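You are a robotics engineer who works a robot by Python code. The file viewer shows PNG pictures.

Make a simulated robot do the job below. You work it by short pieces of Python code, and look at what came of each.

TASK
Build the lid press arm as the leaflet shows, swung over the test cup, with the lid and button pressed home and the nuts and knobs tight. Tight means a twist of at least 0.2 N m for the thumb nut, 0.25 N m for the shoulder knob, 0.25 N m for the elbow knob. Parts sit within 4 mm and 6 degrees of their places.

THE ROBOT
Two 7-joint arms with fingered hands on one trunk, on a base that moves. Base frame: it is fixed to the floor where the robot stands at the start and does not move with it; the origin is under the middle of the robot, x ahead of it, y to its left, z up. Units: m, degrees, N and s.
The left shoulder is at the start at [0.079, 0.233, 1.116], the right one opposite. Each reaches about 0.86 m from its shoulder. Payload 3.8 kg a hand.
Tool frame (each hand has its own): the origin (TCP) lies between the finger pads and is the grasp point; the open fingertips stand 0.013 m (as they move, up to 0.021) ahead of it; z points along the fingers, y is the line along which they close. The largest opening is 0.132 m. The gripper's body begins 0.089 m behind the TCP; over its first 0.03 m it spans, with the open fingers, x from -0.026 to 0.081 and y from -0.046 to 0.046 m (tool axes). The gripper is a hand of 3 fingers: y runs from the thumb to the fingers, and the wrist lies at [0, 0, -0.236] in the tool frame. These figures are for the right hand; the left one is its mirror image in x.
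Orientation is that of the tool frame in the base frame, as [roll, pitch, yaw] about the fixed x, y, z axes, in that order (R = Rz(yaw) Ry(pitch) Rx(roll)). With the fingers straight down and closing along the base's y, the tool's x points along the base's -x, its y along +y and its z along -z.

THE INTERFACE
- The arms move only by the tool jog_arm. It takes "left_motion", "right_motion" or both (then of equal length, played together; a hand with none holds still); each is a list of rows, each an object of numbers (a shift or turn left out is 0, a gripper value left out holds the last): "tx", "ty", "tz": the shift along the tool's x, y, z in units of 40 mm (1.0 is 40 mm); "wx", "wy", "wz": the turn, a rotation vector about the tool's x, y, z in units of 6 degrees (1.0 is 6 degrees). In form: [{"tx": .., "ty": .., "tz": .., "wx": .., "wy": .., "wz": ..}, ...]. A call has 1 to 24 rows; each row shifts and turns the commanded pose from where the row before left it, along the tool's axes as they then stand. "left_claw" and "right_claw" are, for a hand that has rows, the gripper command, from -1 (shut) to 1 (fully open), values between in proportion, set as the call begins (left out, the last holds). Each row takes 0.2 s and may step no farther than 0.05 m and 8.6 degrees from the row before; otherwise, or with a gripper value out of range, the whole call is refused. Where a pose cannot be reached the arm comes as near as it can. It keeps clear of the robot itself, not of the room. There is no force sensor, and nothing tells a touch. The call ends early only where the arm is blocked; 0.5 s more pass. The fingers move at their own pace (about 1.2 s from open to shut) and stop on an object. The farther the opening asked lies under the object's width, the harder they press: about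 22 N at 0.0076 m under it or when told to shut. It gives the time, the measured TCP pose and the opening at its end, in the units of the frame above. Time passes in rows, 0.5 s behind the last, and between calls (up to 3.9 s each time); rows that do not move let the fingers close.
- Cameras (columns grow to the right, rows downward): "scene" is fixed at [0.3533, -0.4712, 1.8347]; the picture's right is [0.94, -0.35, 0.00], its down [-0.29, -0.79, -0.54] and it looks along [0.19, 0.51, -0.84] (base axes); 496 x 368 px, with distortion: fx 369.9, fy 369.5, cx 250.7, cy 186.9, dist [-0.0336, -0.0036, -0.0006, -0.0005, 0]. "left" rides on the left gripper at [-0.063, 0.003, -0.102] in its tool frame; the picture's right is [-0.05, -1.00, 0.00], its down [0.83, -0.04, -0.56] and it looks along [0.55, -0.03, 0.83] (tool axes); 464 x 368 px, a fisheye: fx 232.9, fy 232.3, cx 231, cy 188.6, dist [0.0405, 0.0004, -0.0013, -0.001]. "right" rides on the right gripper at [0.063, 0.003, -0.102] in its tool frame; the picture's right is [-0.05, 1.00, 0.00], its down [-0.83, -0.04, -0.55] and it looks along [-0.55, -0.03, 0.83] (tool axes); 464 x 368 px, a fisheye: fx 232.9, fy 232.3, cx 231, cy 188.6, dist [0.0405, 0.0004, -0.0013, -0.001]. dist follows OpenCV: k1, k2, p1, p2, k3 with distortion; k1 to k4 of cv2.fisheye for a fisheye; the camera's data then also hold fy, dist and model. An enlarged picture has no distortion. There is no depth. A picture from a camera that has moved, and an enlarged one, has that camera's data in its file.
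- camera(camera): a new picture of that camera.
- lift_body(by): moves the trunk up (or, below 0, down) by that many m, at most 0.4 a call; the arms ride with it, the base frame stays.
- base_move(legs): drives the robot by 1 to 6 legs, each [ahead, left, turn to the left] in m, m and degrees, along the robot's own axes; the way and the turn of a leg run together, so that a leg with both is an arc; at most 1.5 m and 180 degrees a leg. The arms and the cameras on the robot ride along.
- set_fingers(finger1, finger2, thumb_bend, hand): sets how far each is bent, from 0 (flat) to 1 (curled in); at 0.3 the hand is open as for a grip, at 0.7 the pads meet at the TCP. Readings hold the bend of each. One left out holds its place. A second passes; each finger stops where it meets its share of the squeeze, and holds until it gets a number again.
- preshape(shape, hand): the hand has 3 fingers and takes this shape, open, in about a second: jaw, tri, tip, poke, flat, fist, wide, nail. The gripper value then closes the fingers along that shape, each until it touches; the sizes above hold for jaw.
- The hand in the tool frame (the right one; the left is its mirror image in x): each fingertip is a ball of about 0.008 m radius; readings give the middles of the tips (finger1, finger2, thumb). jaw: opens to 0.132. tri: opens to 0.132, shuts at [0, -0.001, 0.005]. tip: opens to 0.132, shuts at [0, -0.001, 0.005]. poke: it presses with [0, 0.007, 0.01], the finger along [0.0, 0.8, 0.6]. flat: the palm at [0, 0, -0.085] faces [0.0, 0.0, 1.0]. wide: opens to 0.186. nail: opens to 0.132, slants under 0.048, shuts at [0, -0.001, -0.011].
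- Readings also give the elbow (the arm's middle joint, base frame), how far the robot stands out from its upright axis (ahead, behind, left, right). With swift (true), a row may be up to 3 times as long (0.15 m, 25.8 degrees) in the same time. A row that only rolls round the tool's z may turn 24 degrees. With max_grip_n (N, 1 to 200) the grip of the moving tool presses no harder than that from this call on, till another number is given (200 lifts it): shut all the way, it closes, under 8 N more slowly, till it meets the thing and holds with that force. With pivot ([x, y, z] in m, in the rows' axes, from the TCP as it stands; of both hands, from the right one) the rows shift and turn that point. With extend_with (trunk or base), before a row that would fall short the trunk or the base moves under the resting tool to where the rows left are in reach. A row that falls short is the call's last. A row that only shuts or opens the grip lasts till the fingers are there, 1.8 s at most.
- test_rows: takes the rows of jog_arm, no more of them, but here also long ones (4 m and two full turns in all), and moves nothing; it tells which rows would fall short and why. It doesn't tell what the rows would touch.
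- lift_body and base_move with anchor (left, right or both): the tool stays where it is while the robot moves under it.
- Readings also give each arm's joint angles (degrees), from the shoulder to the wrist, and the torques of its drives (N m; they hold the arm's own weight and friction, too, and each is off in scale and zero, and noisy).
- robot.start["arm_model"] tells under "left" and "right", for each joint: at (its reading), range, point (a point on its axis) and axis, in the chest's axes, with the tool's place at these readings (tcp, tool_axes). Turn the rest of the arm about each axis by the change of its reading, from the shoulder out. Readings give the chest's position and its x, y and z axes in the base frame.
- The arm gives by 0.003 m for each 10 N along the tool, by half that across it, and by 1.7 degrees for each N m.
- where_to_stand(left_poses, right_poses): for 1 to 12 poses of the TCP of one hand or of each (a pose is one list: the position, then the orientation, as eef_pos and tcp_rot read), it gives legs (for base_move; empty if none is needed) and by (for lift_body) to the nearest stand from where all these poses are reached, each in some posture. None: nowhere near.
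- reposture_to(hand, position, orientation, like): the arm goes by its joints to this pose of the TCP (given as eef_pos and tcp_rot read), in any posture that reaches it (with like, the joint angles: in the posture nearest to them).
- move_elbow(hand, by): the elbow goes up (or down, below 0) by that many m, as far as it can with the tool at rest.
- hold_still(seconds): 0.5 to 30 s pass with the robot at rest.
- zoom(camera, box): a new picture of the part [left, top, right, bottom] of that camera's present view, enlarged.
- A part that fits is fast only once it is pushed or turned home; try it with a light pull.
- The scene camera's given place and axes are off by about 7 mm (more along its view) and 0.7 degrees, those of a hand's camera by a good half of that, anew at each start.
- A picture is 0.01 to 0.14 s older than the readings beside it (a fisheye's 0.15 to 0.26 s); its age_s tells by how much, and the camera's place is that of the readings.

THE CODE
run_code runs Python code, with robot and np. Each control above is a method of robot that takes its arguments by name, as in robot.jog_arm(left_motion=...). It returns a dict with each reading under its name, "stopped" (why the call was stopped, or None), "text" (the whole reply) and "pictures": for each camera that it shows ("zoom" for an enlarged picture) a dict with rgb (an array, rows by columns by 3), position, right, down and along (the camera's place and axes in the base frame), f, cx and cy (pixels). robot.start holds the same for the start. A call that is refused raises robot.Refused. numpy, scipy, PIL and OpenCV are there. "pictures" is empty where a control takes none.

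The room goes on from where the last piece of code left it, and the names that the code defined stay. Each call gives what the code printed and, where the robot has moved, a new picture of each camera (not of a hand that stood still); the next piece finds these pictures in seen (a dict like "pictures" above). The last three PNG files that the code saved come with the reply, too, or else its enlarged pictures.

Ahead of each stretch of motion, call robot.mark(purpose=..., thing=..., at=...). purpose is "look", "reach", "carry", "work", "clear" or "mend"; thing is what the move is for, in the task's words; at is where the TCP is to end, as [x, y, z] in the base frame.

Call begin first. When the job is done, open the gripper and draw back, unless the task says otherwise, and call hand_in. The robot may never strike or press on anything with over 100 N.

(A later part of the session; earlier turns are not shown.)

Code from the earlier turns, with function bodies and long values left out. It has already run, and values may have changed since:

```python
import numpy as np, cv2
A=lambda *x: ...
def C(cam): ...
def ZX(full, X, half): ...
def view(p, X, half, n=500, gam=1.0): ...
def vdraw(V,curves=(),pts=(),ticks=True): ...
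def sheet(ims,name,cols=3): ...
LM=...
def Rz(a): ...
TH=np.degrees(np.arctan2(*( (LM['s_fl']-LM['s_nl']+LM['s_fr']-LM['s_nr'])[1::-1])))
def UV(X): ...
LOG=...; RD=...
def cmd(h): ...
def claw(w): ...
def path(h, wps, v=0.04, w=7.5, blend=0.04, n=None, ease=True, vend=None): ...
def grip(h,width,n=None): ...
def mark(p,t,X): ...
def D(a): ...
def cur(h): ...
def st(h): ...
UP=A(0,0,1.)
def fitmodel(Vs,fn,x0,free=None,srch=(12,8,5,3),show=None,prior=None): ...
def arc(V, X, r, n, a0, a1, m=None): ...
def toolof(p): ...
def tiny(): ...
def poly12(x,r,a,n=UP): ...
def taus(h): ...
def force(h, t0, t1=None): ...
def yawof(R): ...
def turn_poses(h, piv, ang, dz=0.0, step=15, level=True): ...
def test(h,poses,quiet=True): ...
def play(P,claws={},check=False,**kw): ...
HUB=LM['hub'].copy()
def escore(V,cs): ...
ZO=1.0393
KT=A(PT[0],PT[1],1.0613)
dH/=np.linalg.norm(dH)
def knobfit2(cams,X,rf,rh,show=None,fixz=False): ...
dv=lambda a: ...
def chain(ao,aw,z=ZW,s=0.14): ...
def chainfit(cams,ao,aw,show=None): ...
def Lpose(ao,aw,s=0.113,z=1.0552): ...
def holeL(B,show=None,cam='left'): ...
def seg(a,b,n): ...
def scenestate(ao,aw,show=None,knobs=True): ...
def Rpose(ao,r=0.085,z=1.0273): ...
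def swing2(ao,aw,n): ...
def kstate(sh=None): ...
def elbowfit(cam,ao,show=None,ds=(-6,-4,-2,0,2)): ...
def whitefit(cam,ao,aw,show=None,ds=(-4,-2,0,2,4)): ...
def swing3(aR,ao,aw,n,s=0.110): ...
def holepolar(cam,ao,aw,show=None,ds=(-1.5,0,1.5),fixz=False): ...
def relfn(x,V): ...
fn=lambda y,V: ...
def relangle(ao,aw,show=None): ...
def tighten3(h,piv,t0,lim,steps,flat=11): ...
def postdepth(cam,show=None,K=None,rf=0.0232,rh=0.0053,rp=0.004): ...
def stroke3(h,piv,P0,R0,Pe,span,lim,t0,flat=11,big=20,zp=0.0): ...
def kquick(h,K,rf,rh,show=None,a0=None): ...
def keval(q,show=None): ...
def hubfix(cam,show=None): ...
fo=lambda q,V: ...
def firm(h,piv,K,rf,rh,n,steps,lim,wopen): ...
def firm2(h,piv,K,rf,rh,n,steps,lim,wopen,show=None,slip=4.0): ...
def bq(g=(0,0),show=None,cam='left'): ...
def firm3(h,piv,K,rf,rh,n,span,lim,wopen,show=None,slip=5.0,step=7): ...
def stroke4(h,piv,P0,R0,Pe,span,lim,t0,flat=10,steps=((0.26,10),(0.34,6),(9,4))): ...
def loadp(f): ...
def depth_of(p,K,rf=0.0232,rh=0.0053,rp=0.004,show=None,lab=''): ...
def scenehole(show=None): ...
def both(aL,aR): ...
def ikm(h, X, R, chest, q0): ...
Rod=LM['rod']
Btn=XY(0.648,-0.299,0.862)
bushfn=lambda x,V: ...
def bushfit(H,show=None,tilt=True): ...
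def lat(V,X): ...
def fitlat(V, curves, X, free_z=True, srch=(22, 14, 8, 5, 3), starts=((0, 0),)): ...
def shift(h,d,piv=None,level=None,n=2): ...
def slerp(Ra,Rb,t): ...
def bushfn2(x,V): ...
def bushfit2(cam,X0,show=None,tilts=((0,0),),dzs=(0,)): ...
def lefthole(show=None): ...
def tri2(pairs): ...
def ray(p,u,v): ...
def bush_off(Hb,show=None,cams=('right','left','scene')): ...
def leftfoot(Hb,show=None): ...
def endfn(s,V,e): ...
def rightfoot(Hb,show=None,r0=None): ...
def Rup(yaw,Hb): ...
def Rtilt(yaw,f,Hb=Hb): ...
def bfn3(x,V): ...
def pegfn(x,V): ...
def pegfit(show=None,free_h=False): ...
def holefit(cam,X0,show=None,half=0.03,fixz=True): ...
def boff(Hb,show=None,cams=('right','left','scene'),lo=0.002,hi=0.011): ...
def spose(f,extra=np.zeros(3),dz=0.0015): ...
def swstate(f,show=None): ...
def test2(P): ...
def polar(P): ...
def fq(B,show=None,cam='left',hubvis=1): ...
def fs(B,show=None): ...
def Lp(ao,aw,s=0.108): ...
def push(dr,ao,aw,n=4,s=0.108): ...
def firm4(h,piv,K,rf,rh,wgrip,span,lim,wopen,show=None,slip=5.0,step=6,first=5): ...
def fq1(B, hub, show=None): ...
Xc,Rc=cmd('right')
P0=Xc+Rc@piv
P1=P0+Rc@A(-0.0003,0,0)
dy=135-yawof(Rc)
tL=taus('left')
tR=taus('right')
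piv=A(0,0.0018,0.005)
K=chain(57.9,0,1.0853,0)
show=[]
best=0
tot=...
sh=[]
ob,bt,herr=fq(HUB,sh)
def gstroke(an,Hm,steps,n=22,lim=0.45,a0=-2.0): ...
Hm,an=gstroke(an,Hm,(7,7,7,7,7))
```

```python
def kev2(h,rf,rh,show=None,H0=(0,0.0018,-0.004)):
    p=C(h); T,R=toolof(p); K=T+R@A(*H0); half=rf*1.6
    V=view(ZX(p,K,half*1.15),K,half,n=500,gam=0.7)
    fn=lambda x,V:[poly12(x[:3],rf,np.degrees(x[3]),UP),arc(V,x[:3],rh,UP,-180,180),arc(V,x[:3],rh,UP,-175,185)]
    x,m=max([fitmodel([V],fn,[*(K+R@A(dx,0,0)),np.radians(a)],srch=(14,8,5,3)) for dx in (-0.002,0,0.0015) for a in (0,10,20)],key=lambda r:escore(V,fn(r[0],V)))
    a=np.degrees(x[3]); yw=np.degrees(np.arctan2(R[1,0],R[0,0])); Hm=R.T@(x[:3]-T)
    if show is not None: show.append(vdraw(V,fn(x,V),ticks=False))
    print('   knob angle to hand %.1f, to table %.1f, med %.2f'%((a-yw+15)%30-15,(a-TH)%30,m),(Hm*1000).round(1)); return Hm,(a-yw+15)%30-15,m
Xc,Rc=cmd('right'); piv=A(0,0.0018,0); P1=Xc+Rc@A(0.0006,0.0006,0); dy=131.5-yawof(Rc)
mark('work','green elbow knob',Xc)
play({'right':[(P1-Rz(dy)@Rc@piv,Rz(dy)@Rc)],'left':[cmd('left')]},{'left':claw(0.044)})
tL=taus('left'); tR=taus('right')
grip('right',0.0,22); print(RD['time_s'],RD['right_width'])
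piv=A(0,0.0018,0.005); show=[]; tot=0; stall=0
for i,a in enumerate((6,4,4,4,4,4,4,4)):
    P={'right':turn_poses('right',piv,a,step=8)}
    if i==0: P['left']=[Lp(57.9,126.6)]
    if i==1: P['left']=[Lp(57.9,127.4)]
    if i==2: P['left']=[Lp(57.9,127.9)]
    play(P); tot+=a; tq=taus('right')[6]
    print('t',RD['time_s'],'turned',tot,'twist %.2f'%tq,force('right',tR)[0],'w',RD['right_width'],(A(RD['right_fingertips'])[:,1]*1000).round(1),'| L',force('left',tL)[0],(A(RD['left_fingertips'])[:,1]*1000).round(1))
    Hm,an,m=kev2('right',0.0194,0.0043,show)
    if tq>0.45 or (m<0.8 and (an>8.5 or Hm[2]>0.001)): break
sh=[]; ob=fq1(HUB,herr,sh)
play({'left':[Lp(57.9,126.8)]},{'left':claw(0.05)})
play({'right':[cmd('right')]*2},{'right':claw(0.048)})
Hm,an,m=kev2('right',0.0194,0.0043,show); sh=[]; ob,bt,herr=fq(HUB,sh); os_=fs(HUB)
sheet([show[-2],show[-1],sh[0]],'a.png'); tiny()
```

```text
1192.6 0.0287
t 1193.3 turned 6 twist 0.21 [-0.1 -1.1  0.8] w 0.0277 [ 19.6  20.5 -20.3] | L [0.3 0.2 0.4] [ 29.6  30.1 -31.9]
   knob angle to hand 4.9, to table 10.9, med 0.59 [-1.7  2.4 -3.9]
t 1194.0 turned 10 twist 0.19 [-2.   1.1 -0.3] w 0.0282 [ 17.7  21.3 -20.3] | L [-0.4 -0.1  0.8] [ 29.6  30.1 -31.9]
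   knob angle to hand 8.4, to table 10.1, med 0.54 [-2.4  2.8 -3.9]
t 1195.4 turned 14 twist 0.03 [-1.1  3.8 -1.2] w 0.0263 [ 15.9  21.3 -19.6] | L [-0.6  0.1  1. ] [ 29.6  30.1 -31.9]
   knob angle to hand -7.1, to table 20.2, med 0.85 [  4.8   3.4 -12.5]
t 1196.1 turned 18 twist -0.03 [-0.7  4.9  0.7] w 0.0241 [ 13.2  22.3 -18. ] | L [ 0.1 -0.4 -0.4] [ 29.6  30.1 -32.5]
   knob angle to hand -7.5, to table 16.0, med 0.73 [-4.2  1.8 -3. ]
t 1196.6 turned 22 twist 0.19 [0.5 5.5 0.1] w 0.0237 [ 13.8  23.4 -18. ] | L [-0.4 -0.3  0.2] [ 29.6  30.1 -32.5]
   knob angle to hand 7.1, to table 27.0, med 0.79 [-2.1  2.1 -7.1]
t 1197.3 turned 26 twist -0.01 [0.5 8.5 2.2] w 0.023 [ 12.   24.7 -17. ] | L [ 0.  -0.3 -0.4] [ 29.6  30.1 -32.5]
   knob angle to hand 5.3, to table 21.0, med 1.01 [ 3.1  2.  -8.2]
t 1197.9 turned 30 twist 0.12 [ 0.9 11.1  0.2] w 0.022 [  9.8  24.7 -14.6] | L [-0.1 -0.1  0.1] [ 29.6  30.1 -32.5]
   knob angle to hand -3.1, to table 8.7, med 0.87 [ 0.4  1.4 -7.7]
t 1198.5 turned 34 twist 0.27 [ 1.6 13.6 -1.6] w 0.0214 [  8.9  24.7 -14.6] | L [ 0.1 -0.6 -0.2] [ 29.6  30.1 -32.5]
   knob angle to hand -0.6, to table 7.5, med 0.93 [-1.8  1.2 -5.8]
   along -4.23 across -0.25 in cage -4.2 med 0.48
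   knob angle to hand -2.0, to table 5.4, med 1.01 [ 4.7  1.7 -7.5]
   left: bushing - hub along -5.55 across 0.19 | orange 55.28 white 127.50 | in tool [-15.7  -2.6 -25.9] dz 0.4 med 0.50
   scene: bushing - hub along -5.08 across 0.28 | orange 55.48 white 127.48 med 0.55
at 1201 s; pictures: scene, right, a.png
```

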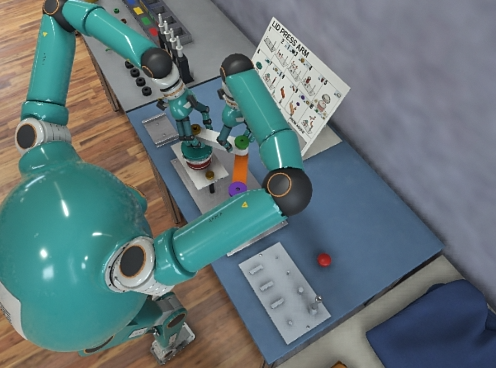

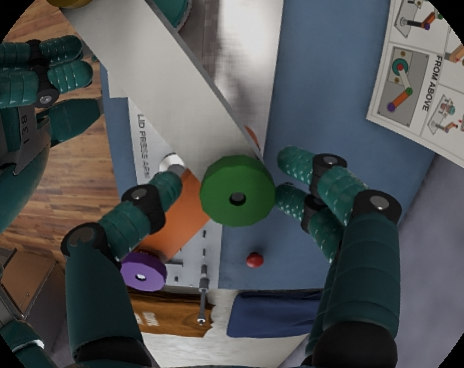

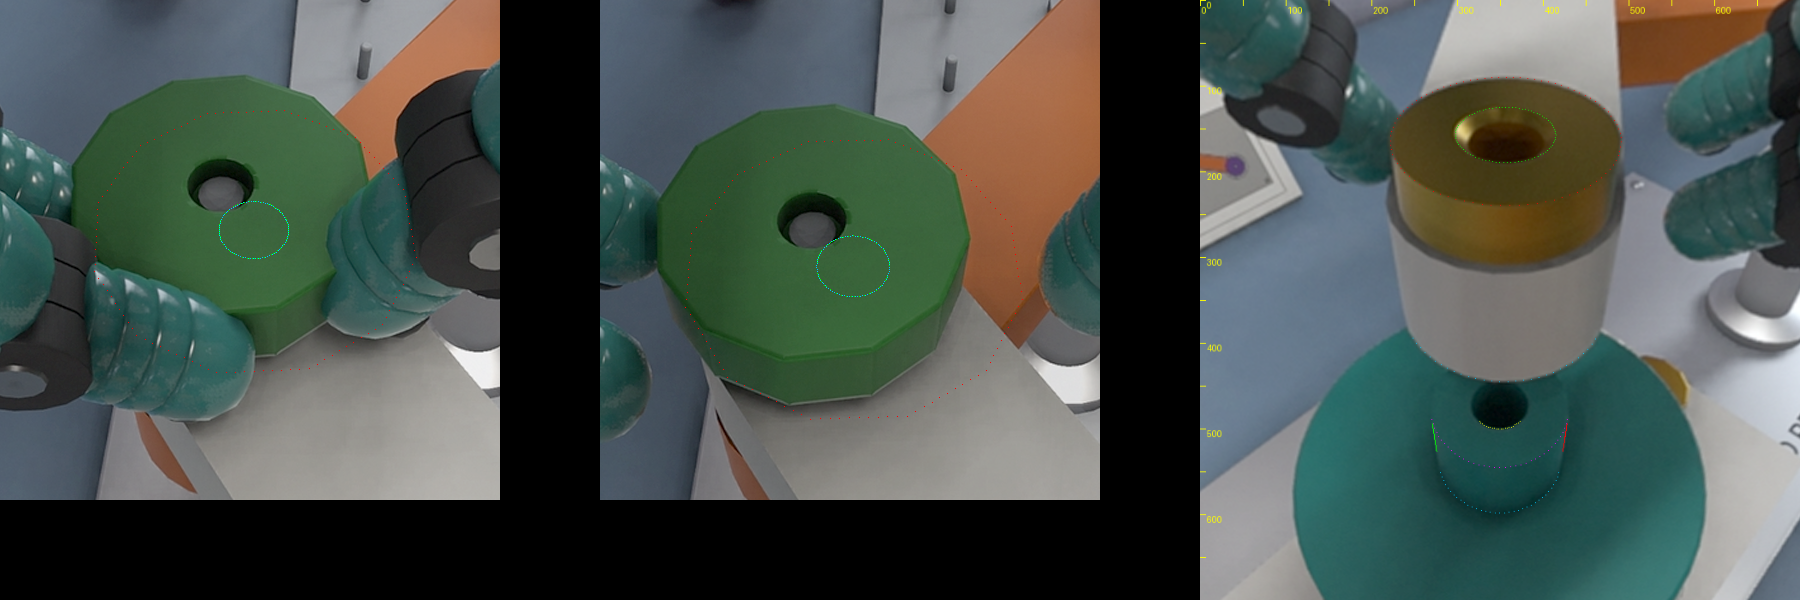

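```python
show=[]; Hm,an,m=kev2('right',0.0194,0.0043,show,H0=(-0.004,0.0065,-0.004))
Kg2,ag=knobfit2(['scene'],chain(55.4,0,1.0853,0),0.0194,0.0043,show,fixz=True)
Kp2,ap=knobfit2(['scene'],KT,0.0232,0.0053,show,fixz=True)
st('right'); sheet(show,'a.png')
```

```text
knob angle to hand 3.0, to table 10.4, med 0.50 [-4.4  6.4 -4.6]
   knob top [0.5734 0.032  1.0853] angle to table 10.5 med 0.47
   knob top [ 0.4938 -0.0829  1.0613] angle to table 1.0 med 0.26
right t 1201.3 uvz [0.5659 0.0346 1.0802] rpy [179.8   0.1  97.3] | meas-cmd mm [-1.1 -1.7 -1.3] deg [-0.06 -0.19 -0.16] | w 0.0488
   q [136.6, 57.8, -81.8, 97.6, 118.1, -95.7, 75.4] tau [19.28, 1.03, 3.44, -3.33, 0.0, 0.01, -0.03] elbow [ 0.505 -0.257  1.276] tips [[11.9, 33.2, 5.2], [-12.9, 33.2, 4.7], [-0.4, -32.8, 3.9]]
at 1201 s; pictures: a.png
```

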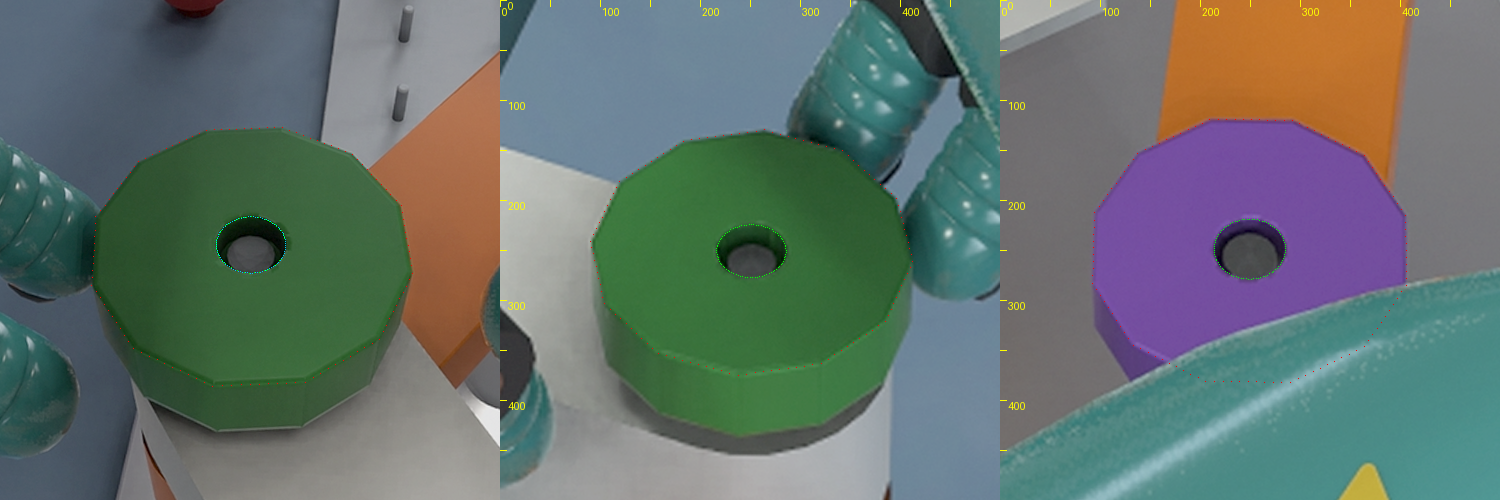

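```python
Xc,Rc=cmd('right'); piv=A(0,0.0018,0)
P1=Xc+Rc@A(-0.0035,0.0055,0); Rn=Rz(6)@Rc
mark('mend','green elbow knob and white arm',P1)
play({'right':[(P1-Rn@piv,Rn)]*2,'left':[Lp(57.9,126.0),Lp(57.9,125.4)]},{'right':claw(0.0315),'left':claw(0.0395)},max_grip_n=40)
tR=taus('right'); tL=taus('left'); XG0,RG0=cmd('right'); stp=[0.0,57.9,125.4]
Hm,an,m=kev2('right',0.0194,0.0043); ob=fq1(HUB-dH*0.005,herr)
for dr in (0.002,0.004,0.0058):
    push(dr,57.9,124.9,n=2); ob=fq1(HUB+ob+dH*0.0015,herr)
show=[]; Hm,an,m=kev2('right',0.0194,0.0043,show); ob=fq1(HUB+ob,herr,show); print(RD['right_width'])
sheet(show,'a.png'); tiny()
```

```text
knob angle to hand -0.4, to table 13.1, med 0.51 [-0.3  2.9 -4.1]
   along -4.56 across 3.20 in cage 5.1 med 0.51
t 1210.2 R (array([ 2.2,  2. , -3.9]), 0.09) [ 23.7  24.9 -25.9] L (array([-0.3,  0.5,  0.2]), -0.1) [ 29.9  28.3 -28.4]
   along -3.13 across 3.18 in cage 5.8 med 0.49
t 1213.0 R (array([ 2.9,  1.9, -3.5]), 0.04) [ 24.4  24.9 -25.5] L (array([-0.1,  0.4,  0.2]), 0.05) [ 29.9  28.3 -28.4]
   along -1.90 across 2.94 in cage 5.6 med 0.49
t 1215.9 R (array([ 3. ,  2.8, -3.3]), 0.03) [ 24.4  24.9 -25.5] L (array([-0.2,  0.4, -0. ]), 0.02) [ 29.9  28.3 -28.4]
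   along 0.46 across 2.45 in cage 5.3 med 0.50
   knob angle to hand 2.6, to table 16.2, med 0.50 [-0.7  2.4 -4.1]
   along 0.26 across 1.12 in cage 4.1 med 0.54
0.0306
at 1220 s; pictures: scene, right, left, a.png
```

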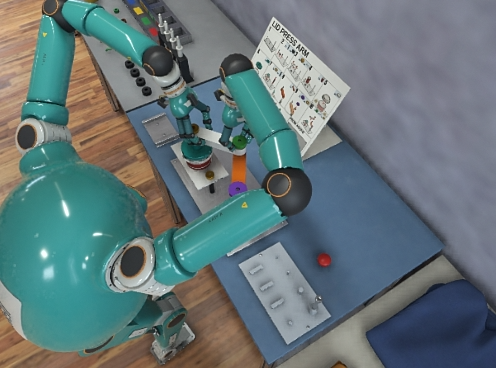

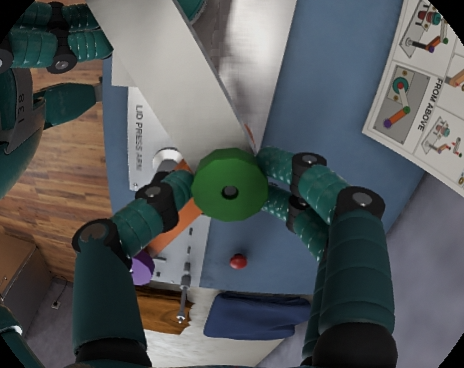

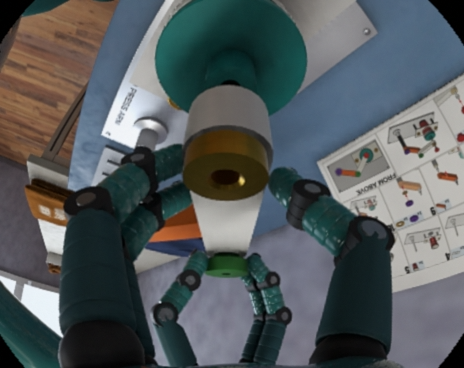

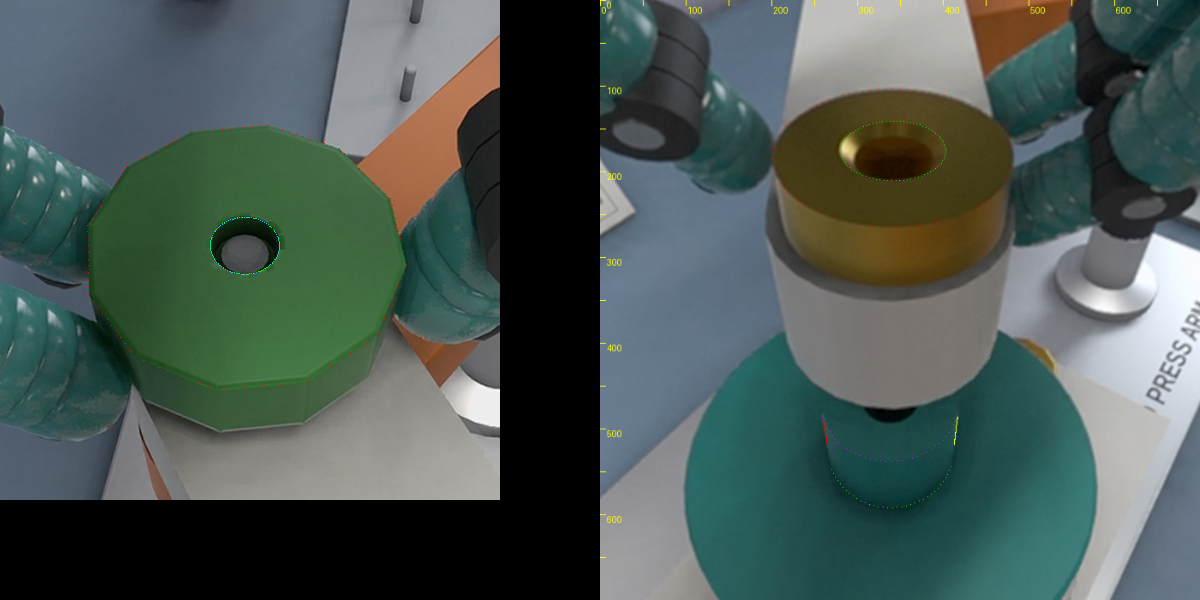

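```python
Xc,Rc=cmd('right'); piv=A(0,0.0018,0); P1=Xc+Rc@A(-0.0003,0.002,0)+UP*0.0015; Rn=Rz(4)@Rc
mark('work','green elbow knob',P1)
play({'right':[(Xc,Rc),(P1-Rn@piv,Rn)],'left':[Lp(57.9,125.8),Lp(57.9,126.3)]},{'right':claw(0.042),'left':claw(0.045)})
show=[]; Hm,an,m=kev2('right',0.0194,0.0043,show,H0=(0,0.0018,-0.0026)); ob,bt,herr=fq(HUB,show); os_=fs(HUB)
print(RD['time_s'],yawof(cmd('right')[1]))
sheet(show,'a.png'); tiny()
```

```text
knob angle to hand -0.8, to table 16.6, med 0.48 [-0.6  2.6 -3.2]
   left: bushing - hub along 0.24 across 1.01 | orange 57.80 white 126.98 | in tool [-19.7   0.7 -28. ] dz 0.9 med 0.48
   scene: bushing - hub along 0.52 across 1.20 | orange 57.92 white 127.01 med 0.63
1221.0 107.49999999999999
at 1221 s; pictures: scene, right, left, a.png
```

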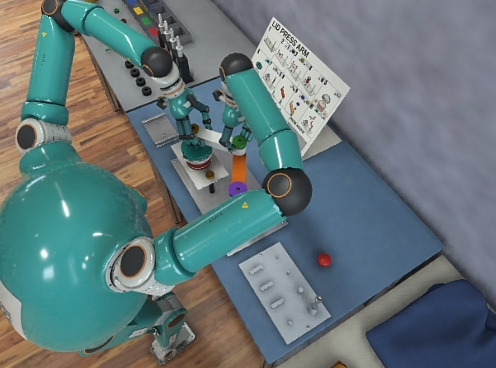

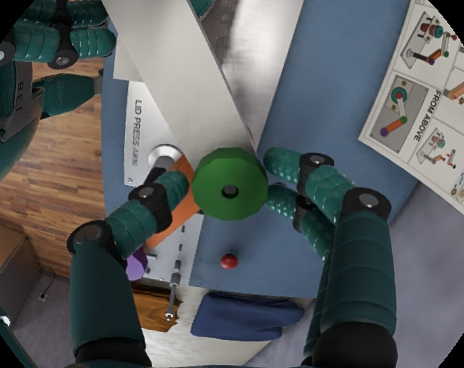

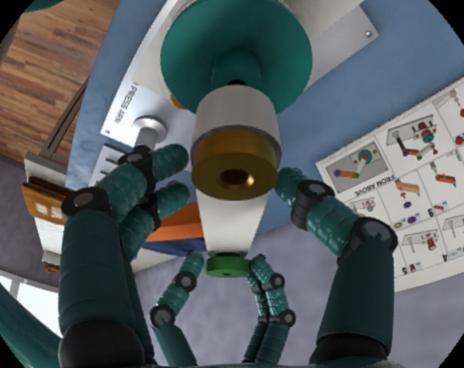

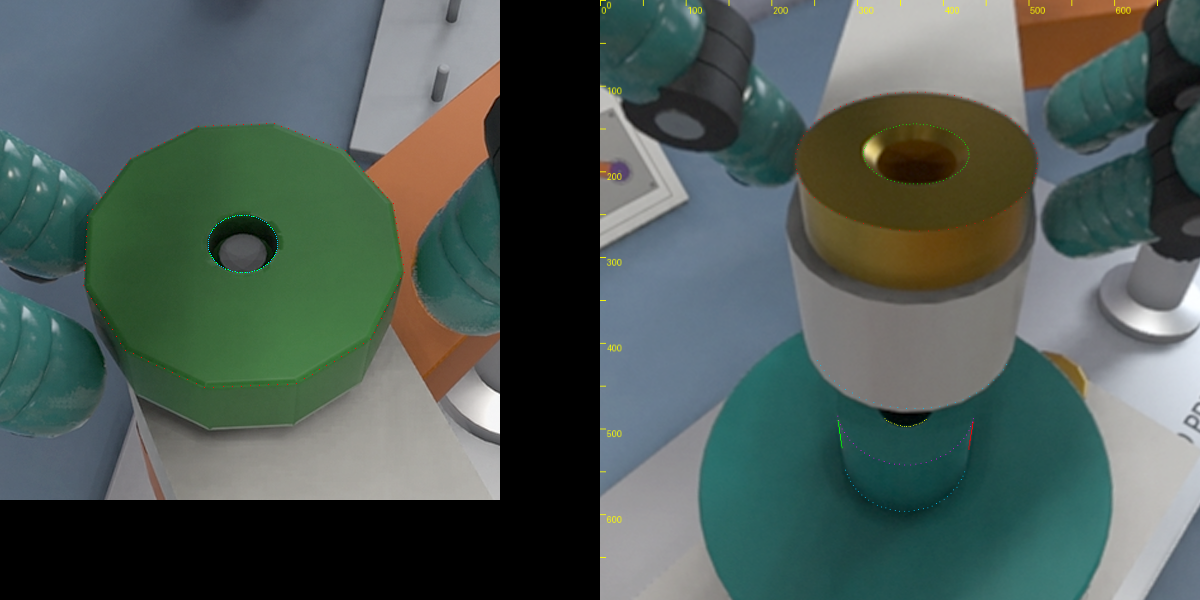

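```python
def brisk(h,piv,K,rf,rh,n,ang,wopen,d=np.zeros(3),step=9):
    Xc,Rc=cmd(h); play({h:[(Xc+Rc@d,Rc)]},{h:claw(0.0)},max_grip_n=n)
    play({h:[cmd(h)]*2}); t0=taus(h); w0=RD[h+'_width']
    play({h:turn_poses(h,piv,ang,step=step)}); tq=taus(h)[6]
    print('t',RD['time_s'],'w',w0,RD[h+'_width'],'twist %.2f'%tq,force(h,t0)[0],(A(RD[h+'_fingertips'])[:,1]*1000).round(1))
    q=kquick(h,K,rf,rh)
    play({h:[cmd(h)]*2},{h:claw(wopen)})
    return q
show=[]
q=brisk('right',A(0,0.0018,0.005),chain(57.8,0,1.0853,0),0.0194,0.0043,24,18,0.044,A(-0.0006,0.0007,0))
keval(q,show)
Hm,an,m=kev2('right',0.0194,0.0043,show,H0=(0,0.0018,-0.003)); ob,bt,herr=fq(HUB,show); os_=fs(HUB)
sheet(show,'a.png'); tiny()
```

```text
t 1223.7 w 0.0298 0.0293 twist 0.21 [0.3 7.7 0.9] [ 19.7  25.5 -23.6]
   knob angle to hand -14.8, to table 15.0, med 0.49 [-4.2  2.1 -3.1]
   knob angle to hand -11.9, to table 17.5, med 0.52 [ 0.   1.7 -3.7]
   left: bushing - hub along 0.21 across 0.88 | orange 57.79 white 126.93 | in tool [-19.5   0.7 -28. ] dz 0.9 med 0.52
   scene: bushing - hub along 0.48 across 1.03 | orange 57.90 white 126.95 med 0.74
at 1225 s; pictures: scene, right, a.png
```

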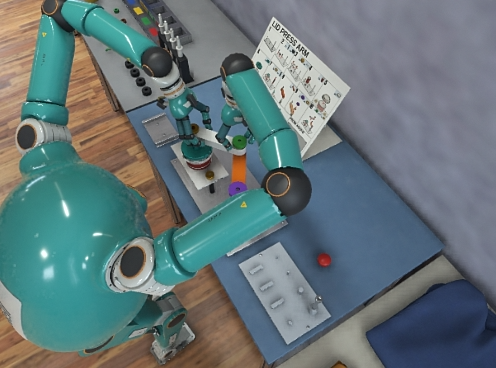

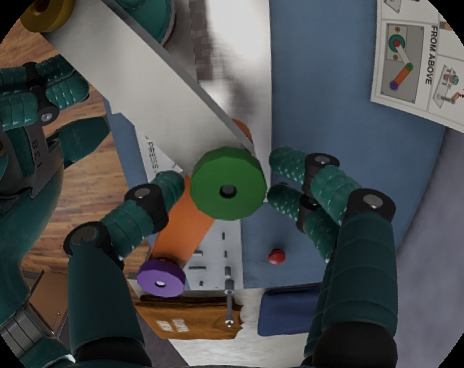

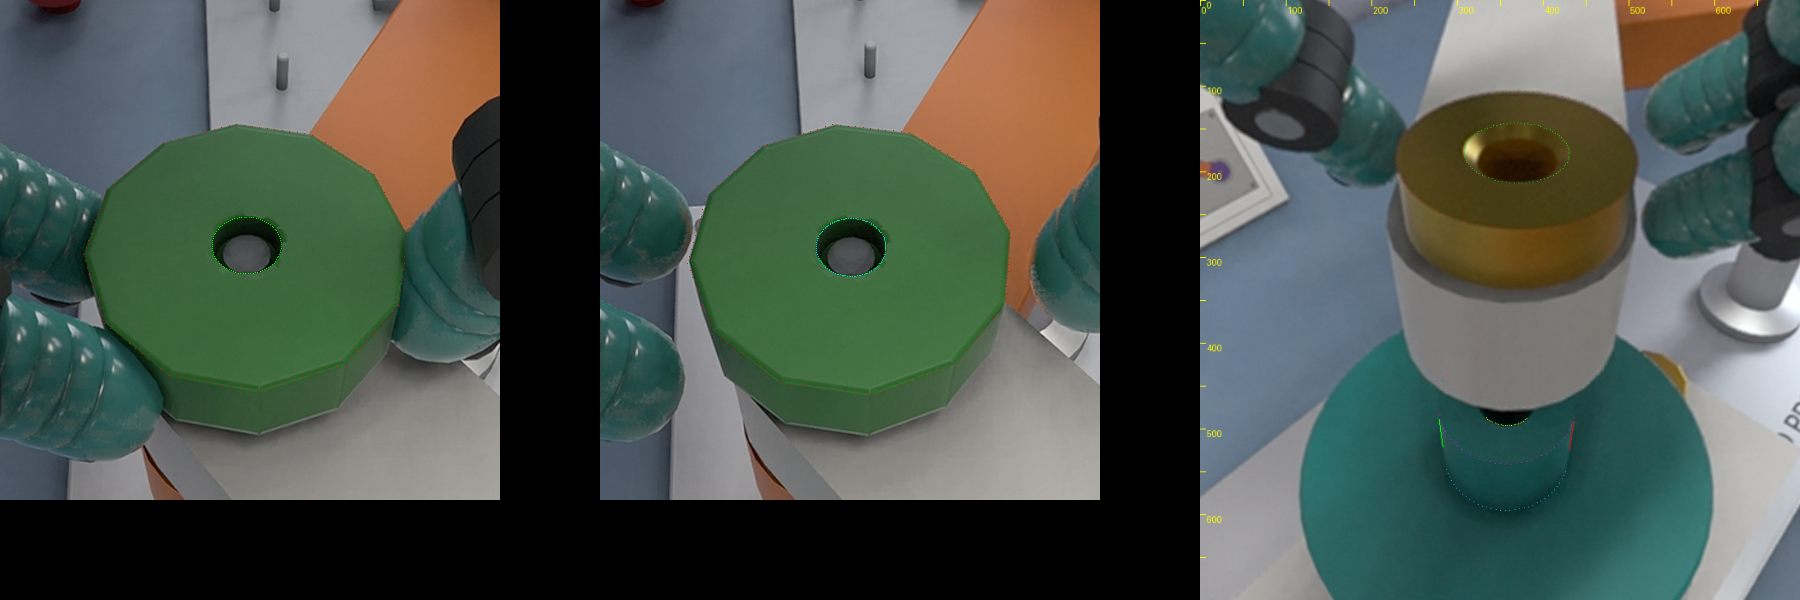

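```python
Xc,Rc=cmd('right'); piv=A(0,0.0018,0); P0=Xc+Rc@piv
play({'right':[(P0-Rz(18*b)@Rc@piv,Rz(18*b)@Rc) for b in (0.35,0.72,1)]})
def firm5(h,piv,K,rf,rh,n,steps,lim,wopen,show=None,slip=6.0):
    grip(h,0.0,n); play({h:[cmd(h)]}); t0=taus(h); print(RD['time_s'],RD[h+'_width'],(A(RD[h+'_fingertips'])[:,1]*1000).round(1),t0[6]); best=0; tot=0; qs=[]
    for a in steps:
        play({h:turn_poses(h,piv,a,step=8)}); tot+=a; tq=taus(h)[6]; F=force(h,t0)[0]
        print('t',RD['time_s'],'turned',tot,'twist %.2f'%tq,F,'w',RD[h+'_width'],(A(RD[h+'_fingertips'])[:,1]*1000).round(1))
        qs.append(kquick(h,K,rf,rh))
        if tq>lim or tq<best-0.08 or np.hypot(*F[:2])>5: break
        best=max(best,tq)
    play({h:[cmd(h)]*2},{h:claw(wopen)})
    for q in qs: keval(q,show)
    return keval(kquick(h,K,rf,rh),show)
show=[]
Hm,an=firm5('right',A(0,0.0018,0.005),chain(57.8,0,1.0853,0),0.0194,0.0043,40,(4,2.5,2.5,2.5,2.5,2.5,2.5),0.55,0.044,show)
sh=[]; ob,bt,herr=fq(HUB,sh); os_=fs(HUB)
sheet([show[-2],show[-1],sh[0]],'a.png'); tiny()
```

```text
1227.5 0.0308 [ 23.4  23.5 -23.4] 0.0
t 1228.0 turned 4 twist 0.25 [-3.1 -1.3 -1.2] w 0.0308 [ 21.7  23.5 -23.4]
t 1228.7 turned 6.5 twist 0.37 [ 0.1 -0.5 -2.3] w 0.0308 [ 21.7  23.5 -23.4]
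t 1229.3 turned 9.0 twist 0.36 [-0.3  0.7 -2.2] w 0.0309 [ 21.7  23.5 -23.4]
t 1229.8 turned 11.5 twist 0.45 [ 0.5  2.3 -2.3] w 0.0308 [ 21.7  24.1 -23.4]
t 1230.3 turned 14.0 twist 0.14 [-0.2  5.8 -2.6] w 0.0307 [ 21.1  24.1 -23.4]
   knob angle to hand 0.8, to table 14.6, med 0.50 [-0.3  1.4 -3.5]
   knob angle to hand 4.2, to table 15.9, med 0.50 [-0.3  1.4 -3.7]
   knob angle to hand 6.3, to table 15.8, med 0.43 [-1.   1.5 -3.3]
   knob angle to hand 7.5, to table 14.5, med 0.48 [-1.   1.5 -3.4]
   knob angle to hand 9.9, to table 14.2, med 0.47 [-1.9  1.9 -3.3]
   knob angle to hand 12.9, to table 16.4, med 0.38 [ 0.4  1.6 -2.7]
   left: bushing - hub along 0.17 across 0.70 | orange 57.76 white 126.86 | in tool [-19.6   0.  -28.3] dz 0.9 med 0.49
   scene: bushing - hub along 0.44 across 0.83 | orange 57.88 white 126.87 med 0.71
at 1232 s; pictures: scene, right, a.png
```

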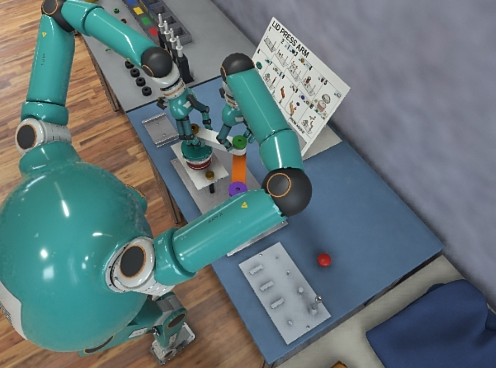

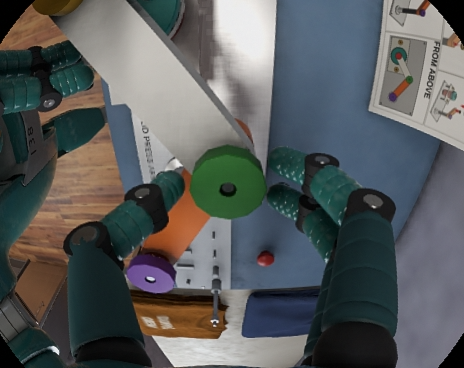

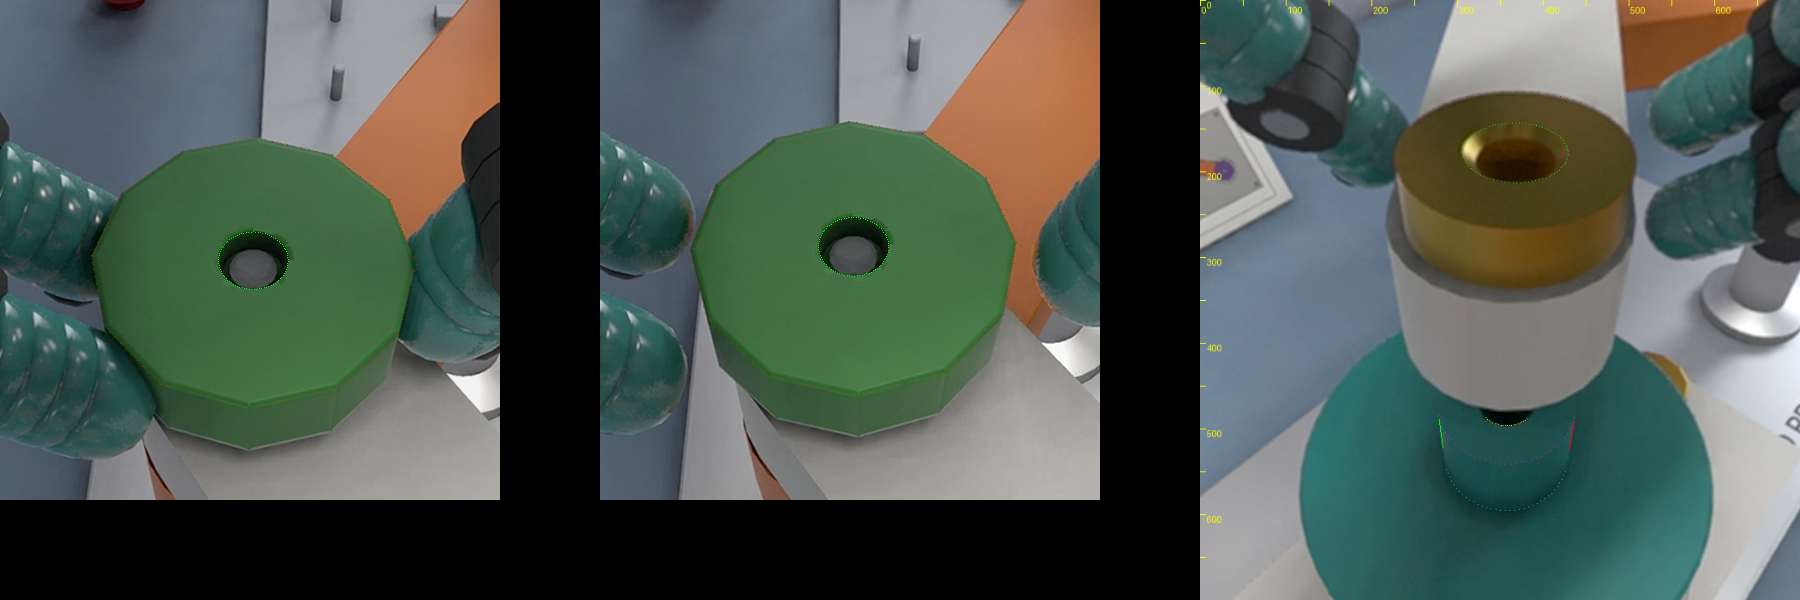

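```python
print(ZO, UV(KT))
Kp2,ap=knobfit2(['scene'],KT,0.0232,0.0053,None,fixz=True)
Xc,Rc=cmd('right'); T,R=cur('right')
# reading-to-true offset of the hand, from the green knob
err=(T+R@Hm)-chain(57.82,0,1.0853,0); print('err',UV(err)*1000,'cmd-read',UV(Xc-T)*1000)
psi=120+ap if ap<15 else 90+ap
Rg=D(psi+1.5); piv=A(0,0.0018,0); Xp=A(*KT[:2],1.0613-0.0042)-Rg@piv+(Xc-T)+err
P=path('right',[(Xc+UP*0.022,Rc),(Xp+UP*0.045+dv(57)*0.02,slerp(Rc,Rg,0.9)),(Xp+UP*0.02,Rg),(Xp,Rg)],v=0.028,w=7,blend=0.015)
print(len(P),test('right',P))
mark('reach','purple shoulder knob',Xp)
play({'right':P},{'right':claw(0.06)},max_grip_n=40); st('right')
show=[]; Hm,an,m=kev2('right',0.0232,0.0053,show); sheet(show,'a.png'); tiny()
```

```text
1.0393 [ 0.4938 -0.083   1.0613]
   knob top [ 0.4938 -0.0829  1.0613] angle to table 12.7 med 0.25
err [-0.3992  0.3509  1.4202] cmd-read [ 1.0305  0.6397 -1.0206]
11 True
right t 1234.3 uvz [ 0.4934 -0.0839  1.0576] rpy [180.   -0.1 134.1] | meas-cmd mm [ 0.3 -0.7  0.1] deg [ 0.07  0.01 -0.11] | w 0.0592
   q [131.7, 81.7, -74.2, 125.7, 121.8, -95.6, 43.5] tau [12.99, -0.33, 2.46, -3.72, -0.04, 0.13, -0.05] elbow [ 0.458 -0.378  1.248] tips [[12.3, 37.4, 5.1], [-11.4, 37.6, 5.6], [-0.5, -39.2, 4.4]]
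   knob angle to hand -1.3, to table 12.8, med 0.29 [-0.7  1.5 -2.8]
at 1234 s; pictures: scene, right, a.png
```

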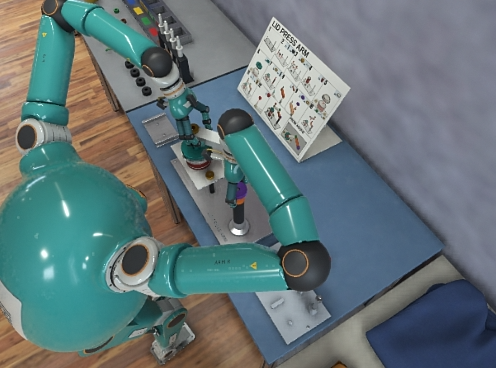

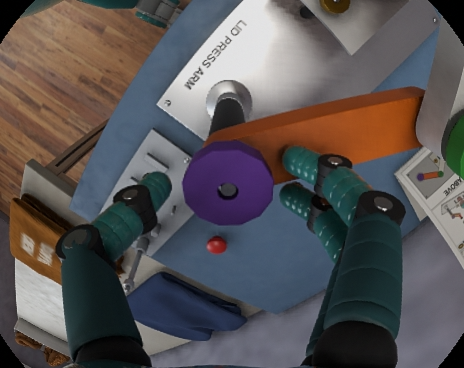

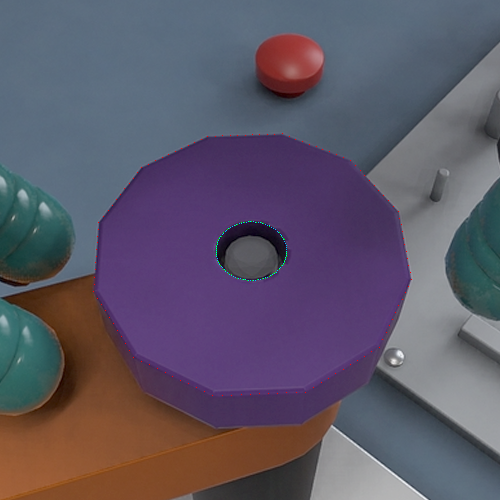

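```python
def firm6(h,piv,K,rf,rh,n,span,lim,wopen,show=None):
    grip(h,0.0,n); play({h:[cmd(h)]}); t0=taus(h); print(RD['time_s'],RD[h+'_width'],(A(RD[h+'_fingertips'])[:,1]*1000).round(1),t0[6]); best=0; tot=0; qs=[]; tq=0
    while tot<span:
        a=4 if tot==0 else 7 if tq<0.2 else 4 if tq<0.32 else 2.5
        play({h:turn_poses(h,piv,a,step=8)}); tot+=a; tq=taus(h)[6]; F=force(h,t0)[0]
        print('t',RD['time_s'],'turned',tot,'twist %.2f'%tq,F,'w',RD[h+'_width'],(A(RD[h+'_fingertips'])[:,1]*1000).round(1))
        qs.append(kquick(h,K,rf,rh))
        if tq>lim or tq<best-0.13 or np.hypot(*F[:2])>5: break
        best=max(best,tq)
    play({h:[cmd(h)]*2},{h:claw(wopen)})
    for q in qs: keval(q,show)
    return keval(kquick(h,K,rf,rh),show)
Xc,Rc=cmd('right'); play({'right':[(Xc+Rc@A(-0.0006,-0.0002,0.0011),Rc)]})
mark('work','purple shoulder knob',cmd('right')[0])
show=[]
Hm,an=firm6('right',A(0,0.0018,0.005),KT,0.0232,0.0053,30,50,0.5,0.054,show)
sh=[]; ob,bt,herr=fq(HUB,sh); os_=fs(HUB)
sheet([show[-2],show[-1],sh[0]],'a.png'); tiny()
```

```text
1237.1 0.0388 [ 28.5  26.5 -28. ] 0.02
t 1238.0 turned 4 twist 0.26 [ 0.2  0.2 -0.5] w 0.0387 [ 28.5  27.6 -28. ]
t 1238.7 turned 8 twist 0.44 [-0.6 -0.2 -0.9] w 0.0383 [ 26.7  27.6 -28. ]
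t 1239.3 turned 10.5 twist 0.55 [-0.8  2.2 -1.1] w 0.0383 [ 26.7  28.2 -28. ]
   knob angle to hand 1.3, to table 12.2, med 0.26 [ 0.6  1.6 -5.8]
   knob angle to hand 4.6, to table 11.8, med 0.25 [ 0.   1.7 -5.6]
   knob angle to hand 5.9, to table 10.8, med 0.32 [-0.2  1.6 -5.7]
   knob angle to hand 8.7, to table 12.5, med 0.29 [ 1.   2.1 -4.6]
   left: bushing - hub along 0.16 across 0.54 | orange 57.76 white 126.80 | in tool [-19.6  -0.2 -28.2] dz 1.3 med 0.46
   scene: bushing - hub along 0.32 across 0.72 | orange 57.83 white 126.85 med 0.59
at 1241 s; pictures: scene, right, a.png
```

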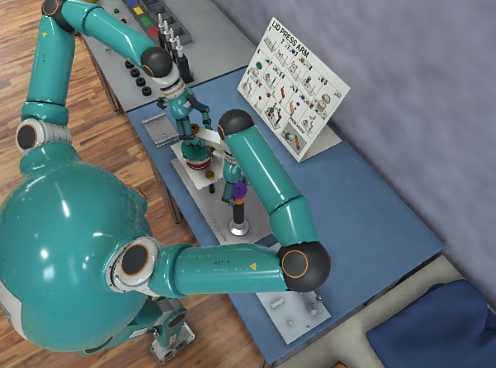

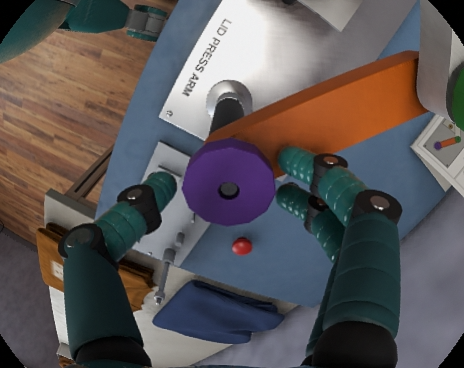

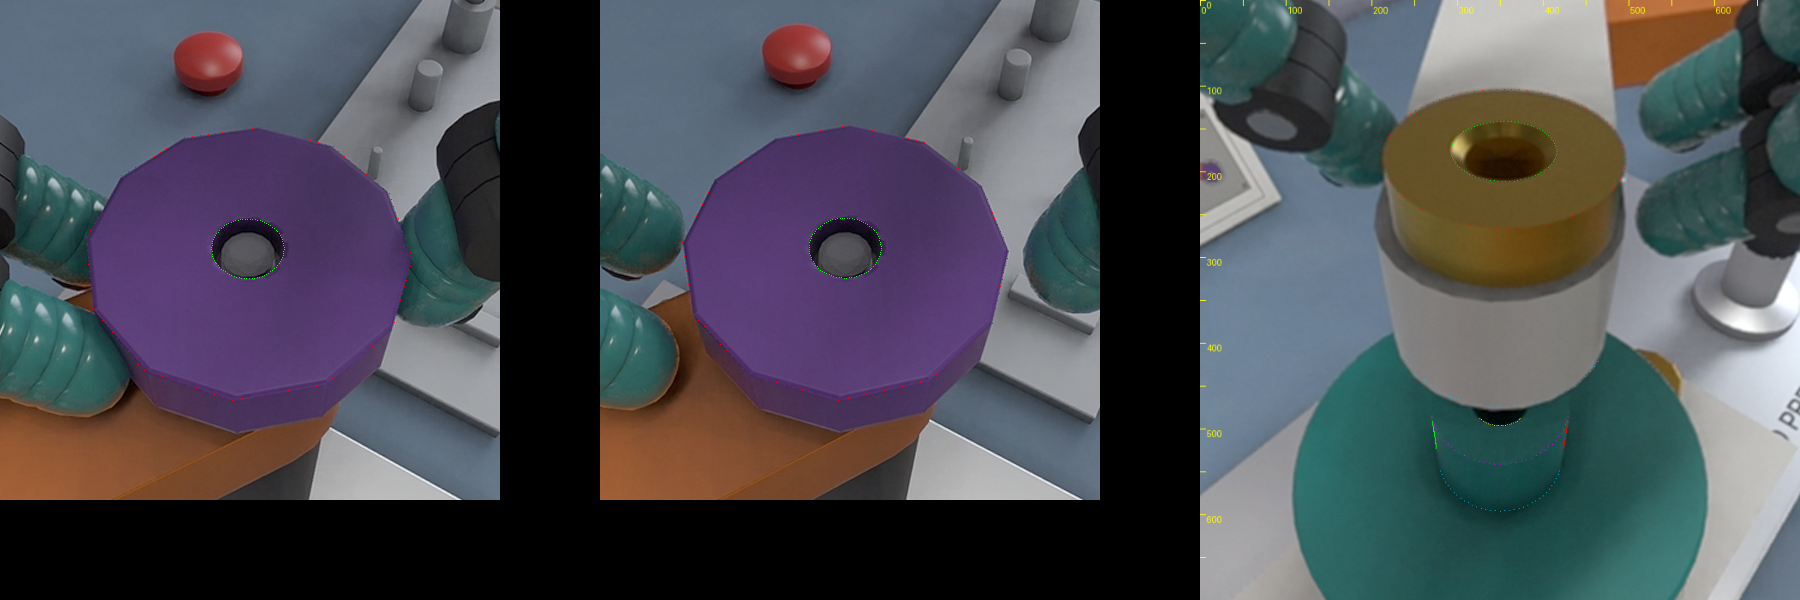

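```python
out=[]
for r in LOG:
    if 'right_eef_pos' not in r or r['time_s']>874: continue
    X=UV(A(r['right_eef_pos'])); w=r['right_width']; tq=r['right_joint torques'][6]
    if np.hypot(X[0]-0.4938,X[1]+0.083)<0.02 and X[2]<1.085 and w<0.046:
        L=UV(A(r['left_eef_pos']))
        out.append('%.1f z%.4f yaw %.0f w %.4f tq %.2f L(%.2f,%.2f,%.2f) %.3f'%(r['time_s'],X[2],r['right_tcp_rot'][2]-TH,w,tq,*L,r['left_width']))
print(len(out)); print('\n'.join(out[:75]))
```

```text
38
351.2 z1.0027 yaw -92 w 0.0235 tq -0.01 L(0.65,0.17,1.10) 0.046
351.9 z1.0016 yaw -92 w 0.0241 tq -0.01 L(0.65,0.17,1.10) 0.046
370.2 z1.0750 yaw -180 w 0.0248 tq -0.07 L(0.65,0.17,1.10) 0.046
371.2 z1.0530 yaw -180 w 0.0248 tq -0.03 L(0.65,0.17,1.10) 0.046
372.9 z1.0355 yaw -180 w 0.0248 tq -0.06 L(0.65,0.17,1.10) 0.046
374.0 z1.0179 yaw -180 w 0.0248 tq -0.02 L(0.65,0.17,1.10) 0.046
374.4 z1.0174 yaw -180 w 0.0247 tq -0.02 L(0.65,0.17,1.10) 0.046
412.4 z1.0776 yaw -128 w 0.0229 tq -0.11 L(0.51,0.16,1.11) 0.040
413.7 z1.0578 yaw -128 w 0.0229 tq 0.03 L(0.51,0.16,1.11) 0.040
414.3 z1.0543 yaw -128 w 0.0229 tq -0.01 L(0.51,0.16,1.11) 0.040
483.7 z1.0575 yaw -98 w 0.0398 tq -0.05 L(0.56,0.02,1.03) 0.031
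484.8 z1.0610 yaw -128 w 0.0368 tq 0.01 L(0.56,0.02,1.03) 0.029
485.7 z1.0607 yaw -148 w 0.0361 tq 0.08 L(0.56,0.02,1.03) 0.029
504.4 z1.0584 yaw -168 w 0.0342 tq 0.12 L(0.56,0.02,1.03) 0.030
505.6 z1.0593 yaw -188 w 0.0342 tq 0.17 L(0.56,0.02,1.03) 0.030
512.2 z1.0624 yaw -126 w 0.0371 tq 0.00 L(0.56,0.02,1.03) 0.031
513.3 z1.0609 yaw -151 w 0.0374 tq 0.06 L(0.56,0.02,1.03) 0.032
514.2 z1.0606 yaw -165 w 0.0371 tq 0.28 L(0.56,0.02,1.03) 0.031
515.1 z1.0609 yaw -181 w 0.0395 tq -0.09 L(0.56,0.02,1.03) 0.031
516.0 z1.0605 yaw 165 w 0.0370 tq 0.17 L(0.56,0.02,1.03) 0.031
516.9 z1.0610 yaw 149 w 0.0381 tq 0.14 L(0.56,0.02,1.03) 0.031
522.4 z1.0598 yaw -76 w 0.0350 tq 0.14 L(0.56,0.02,1.03) 0.030
523.6 z1.0604 yaw -105 w 0.0343 tq 0.36 L(0.56,0.02,1.03) 0.031
524.7 z1.0598 yaw -135 w 0.0313 tq 0.32 L(0.56,0.02,1.03) 0.030
525.6 z1.0615 yaw -156 w 0.0275 tq -0.07 L(0.55,0.02,1.03) 0.030
526.5 z1.0622 yaw -175 w 0.0248 tq 0.35 L(0.55,0.02,1.04) 0.032
527.4 z1.0707 yaw -177 w 0.0152 tq 0.31 L(0.56,0.02,1.04) 0.031
866.0 z1.0599 yaw 125 w 0.0364 tq 0.03 L(0.50,0.12,1.06) 0.034
867.0 z1.0591 yaw 113 w 0.0353 tq -0.02 L(0.50,0.12,1.06) 0.034
867.8 z1.0585 yaw 103 w 0.0361 tq -0.04 L(0.50,0.12,1.06) 0.034
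868.5 z1.0571 yaw 95 w 0.0368 tq 0.03 L(0.50,0.12,1.06) 0.034
869.5 z1.0576 yaw 88 w 0.0358 tq -0.02 L(0.50,0.12,1.06) 0.034
870.2 z1.0571 yaw 82 w 0.0367 tq 0.12 L(0.50,0.12,1.06) 0.034
870.9 z1.0595 yaw 77 w 0.0347 tq 0.01 L(0.50,0.12,1.06) 0.034
871.4 z1.0596 yaw 72 w 0.0347 tq -0.03 L(0.50,0.12,1.06) 0.034
871.8 z1.0594 yaw 67 w 0.0347 tq 0.02 L(0.50,0.12,1.06) 0.034
872.5 z1.0600 yaw 62 w 0.0359 tq -0.09 L(0.50,0.12,1.06) 0.034
873.3 z1.0591 yaw 57 w 0.0366 tq 0.04 L(0.50,0.12,1.06) 0.034
at 1241 s; pictures: none, as the robot has not moved
```

```python
last=None
for r in LOG:
    if 'right_eef_pos' not in r: continue
    w=r['right_width']
    if w<0.02 and r['time_s']<480:
        key=(r['right_shape'],round(w,3))
        if key!=last: print(r['time_s'],r['right_shape'],w,UV(A(r['right_eef_pos'])).round(3),(A(r['right_fingertips'])*1000).round(1).tolist())
        last=key
print(Rod, UV(LM['rod']), UV(Btn) if np.size(Btn)==3 else Btn)
```

```text
8.2 jaw 0.0038 [ 0.541 -0.227  0.912] [[11.9, 13.0, 6.4], [-12.0, 7.5, 5.7], [0.0, -12.0, 3.8]]
9.9 jaw 0.003 [ 0.543 -0.227  0.963] [[11.9, 14.3, 6.5], [-12.5, 3.8, 3.0], [0.7, -9.0, 3.4]]
13.9 jaw 0.0024 [0.485 0.218 1.041] [[12.0, 13.4, 6.0], [-12.0, 3.1, 4.1], [0.1, -9.0, 4.1]]
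30.5 jaw 0.0057 [ 0.536 -0.279  0.913] [[12.1, 10.5, 5.8], [-11.6, 10.5, 5.0], [0.8, -12.0, 3.5]]
35.1 jaw 0.0052 [0.485 0.067 1.033] [[12.1, 10.5, 5.8], [-12.0, 7.8, 4.6], [0.8, -12.0, 3.5]]
162.5 jaw 0.0191 [0.483 0.074 0.973] [[11.8, 18.0, 5.5], [-12.2, 15.6, 5.1], [0.2, -17.1, 4.3]]
192.1 jaw 0.0176 [0.483 0.071 0.947] [[12.5, 15.7, 5.4], [-11.6, 15.9, 5.2], [0.7, -17.6, 4.4]]
198.1 jaw 0.0189 [0.485 0.07  0.948] [[12.2, 15.8, 5.1], [-11.9, 15.9, 5.2], [-0.1, -18.2, 3.5]]
201.8 jaw 0.0185 [0.483 0.072 0.947] [[12.2, 15.8, 5.1], [-11.9, 16.9, 4.2], [-0.1, -18.2, 3.5]]
209.3 jaw 0.0161 [0.487 0.067 0.947] [[12.0, 15.4, 3.3], [-12.2, 15.4, 4.8], [0.1, -15.3, 3.1]]
212.1 jaw 0.0138 [0.481 0.072 0.947] [[13.2, 8.0, 3.7], [-11.9, 15.8, 5.0], [0.5, -12.9, 1.9]]
216.3 jaw 0.016 [0.485 0.07  0.947] [[11.7, 13.6, 6.2], [-12.2, 14.0, 5.4], [-0.1, -20.3, 4.5]]
217.3 jaw 0.0112 [0.488 0.068 0.947] [[12.8, 14.2, 6.5], [-11.8, 4.8, 4.2], [0.0, -15.2, 2.4]]
248.0 jaw 0.0181 [0.483 0.068 0.946] [[12.5, 11.6, 3.1], [-11.6, 13.0, 3.7], [-0.7, -14.1, 1.7]]
249.5 jaw 0.0153 [0.484 0.069 0.945] [[12.6, 15.9, 4.9], [-11.9, 13.4, 5.5], [0.5, -16.6, 4.2]]
250.2 jaw 0.0171 [0.484 0.068 0.946] [[12.6, 15.9, 4.9], [-11.9, 14.4, 5.0], [0.5, -17.1, 2.7]]
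254.1 jaw 0.0153 [0.485 0.068 0.946] [[11.6, 12.1, 4.5], [-12.0, 13.7, 5.2], [0.4, -14.8, 2.9]]
254.8 jaw 0.013 [0.48  0.068 0.946] [[12.1, 6.8, 2.3], [-11.8, 15.8, 5.0], [-0.2, -13.0, 2.6]]
[ 0.6024 -0.2875  0.9686] [ 0.537  -0.3963  0.9686] [ 0.648 -0.299  0.862]
at 1241 s; pictures: none, as the robot has not moved
```

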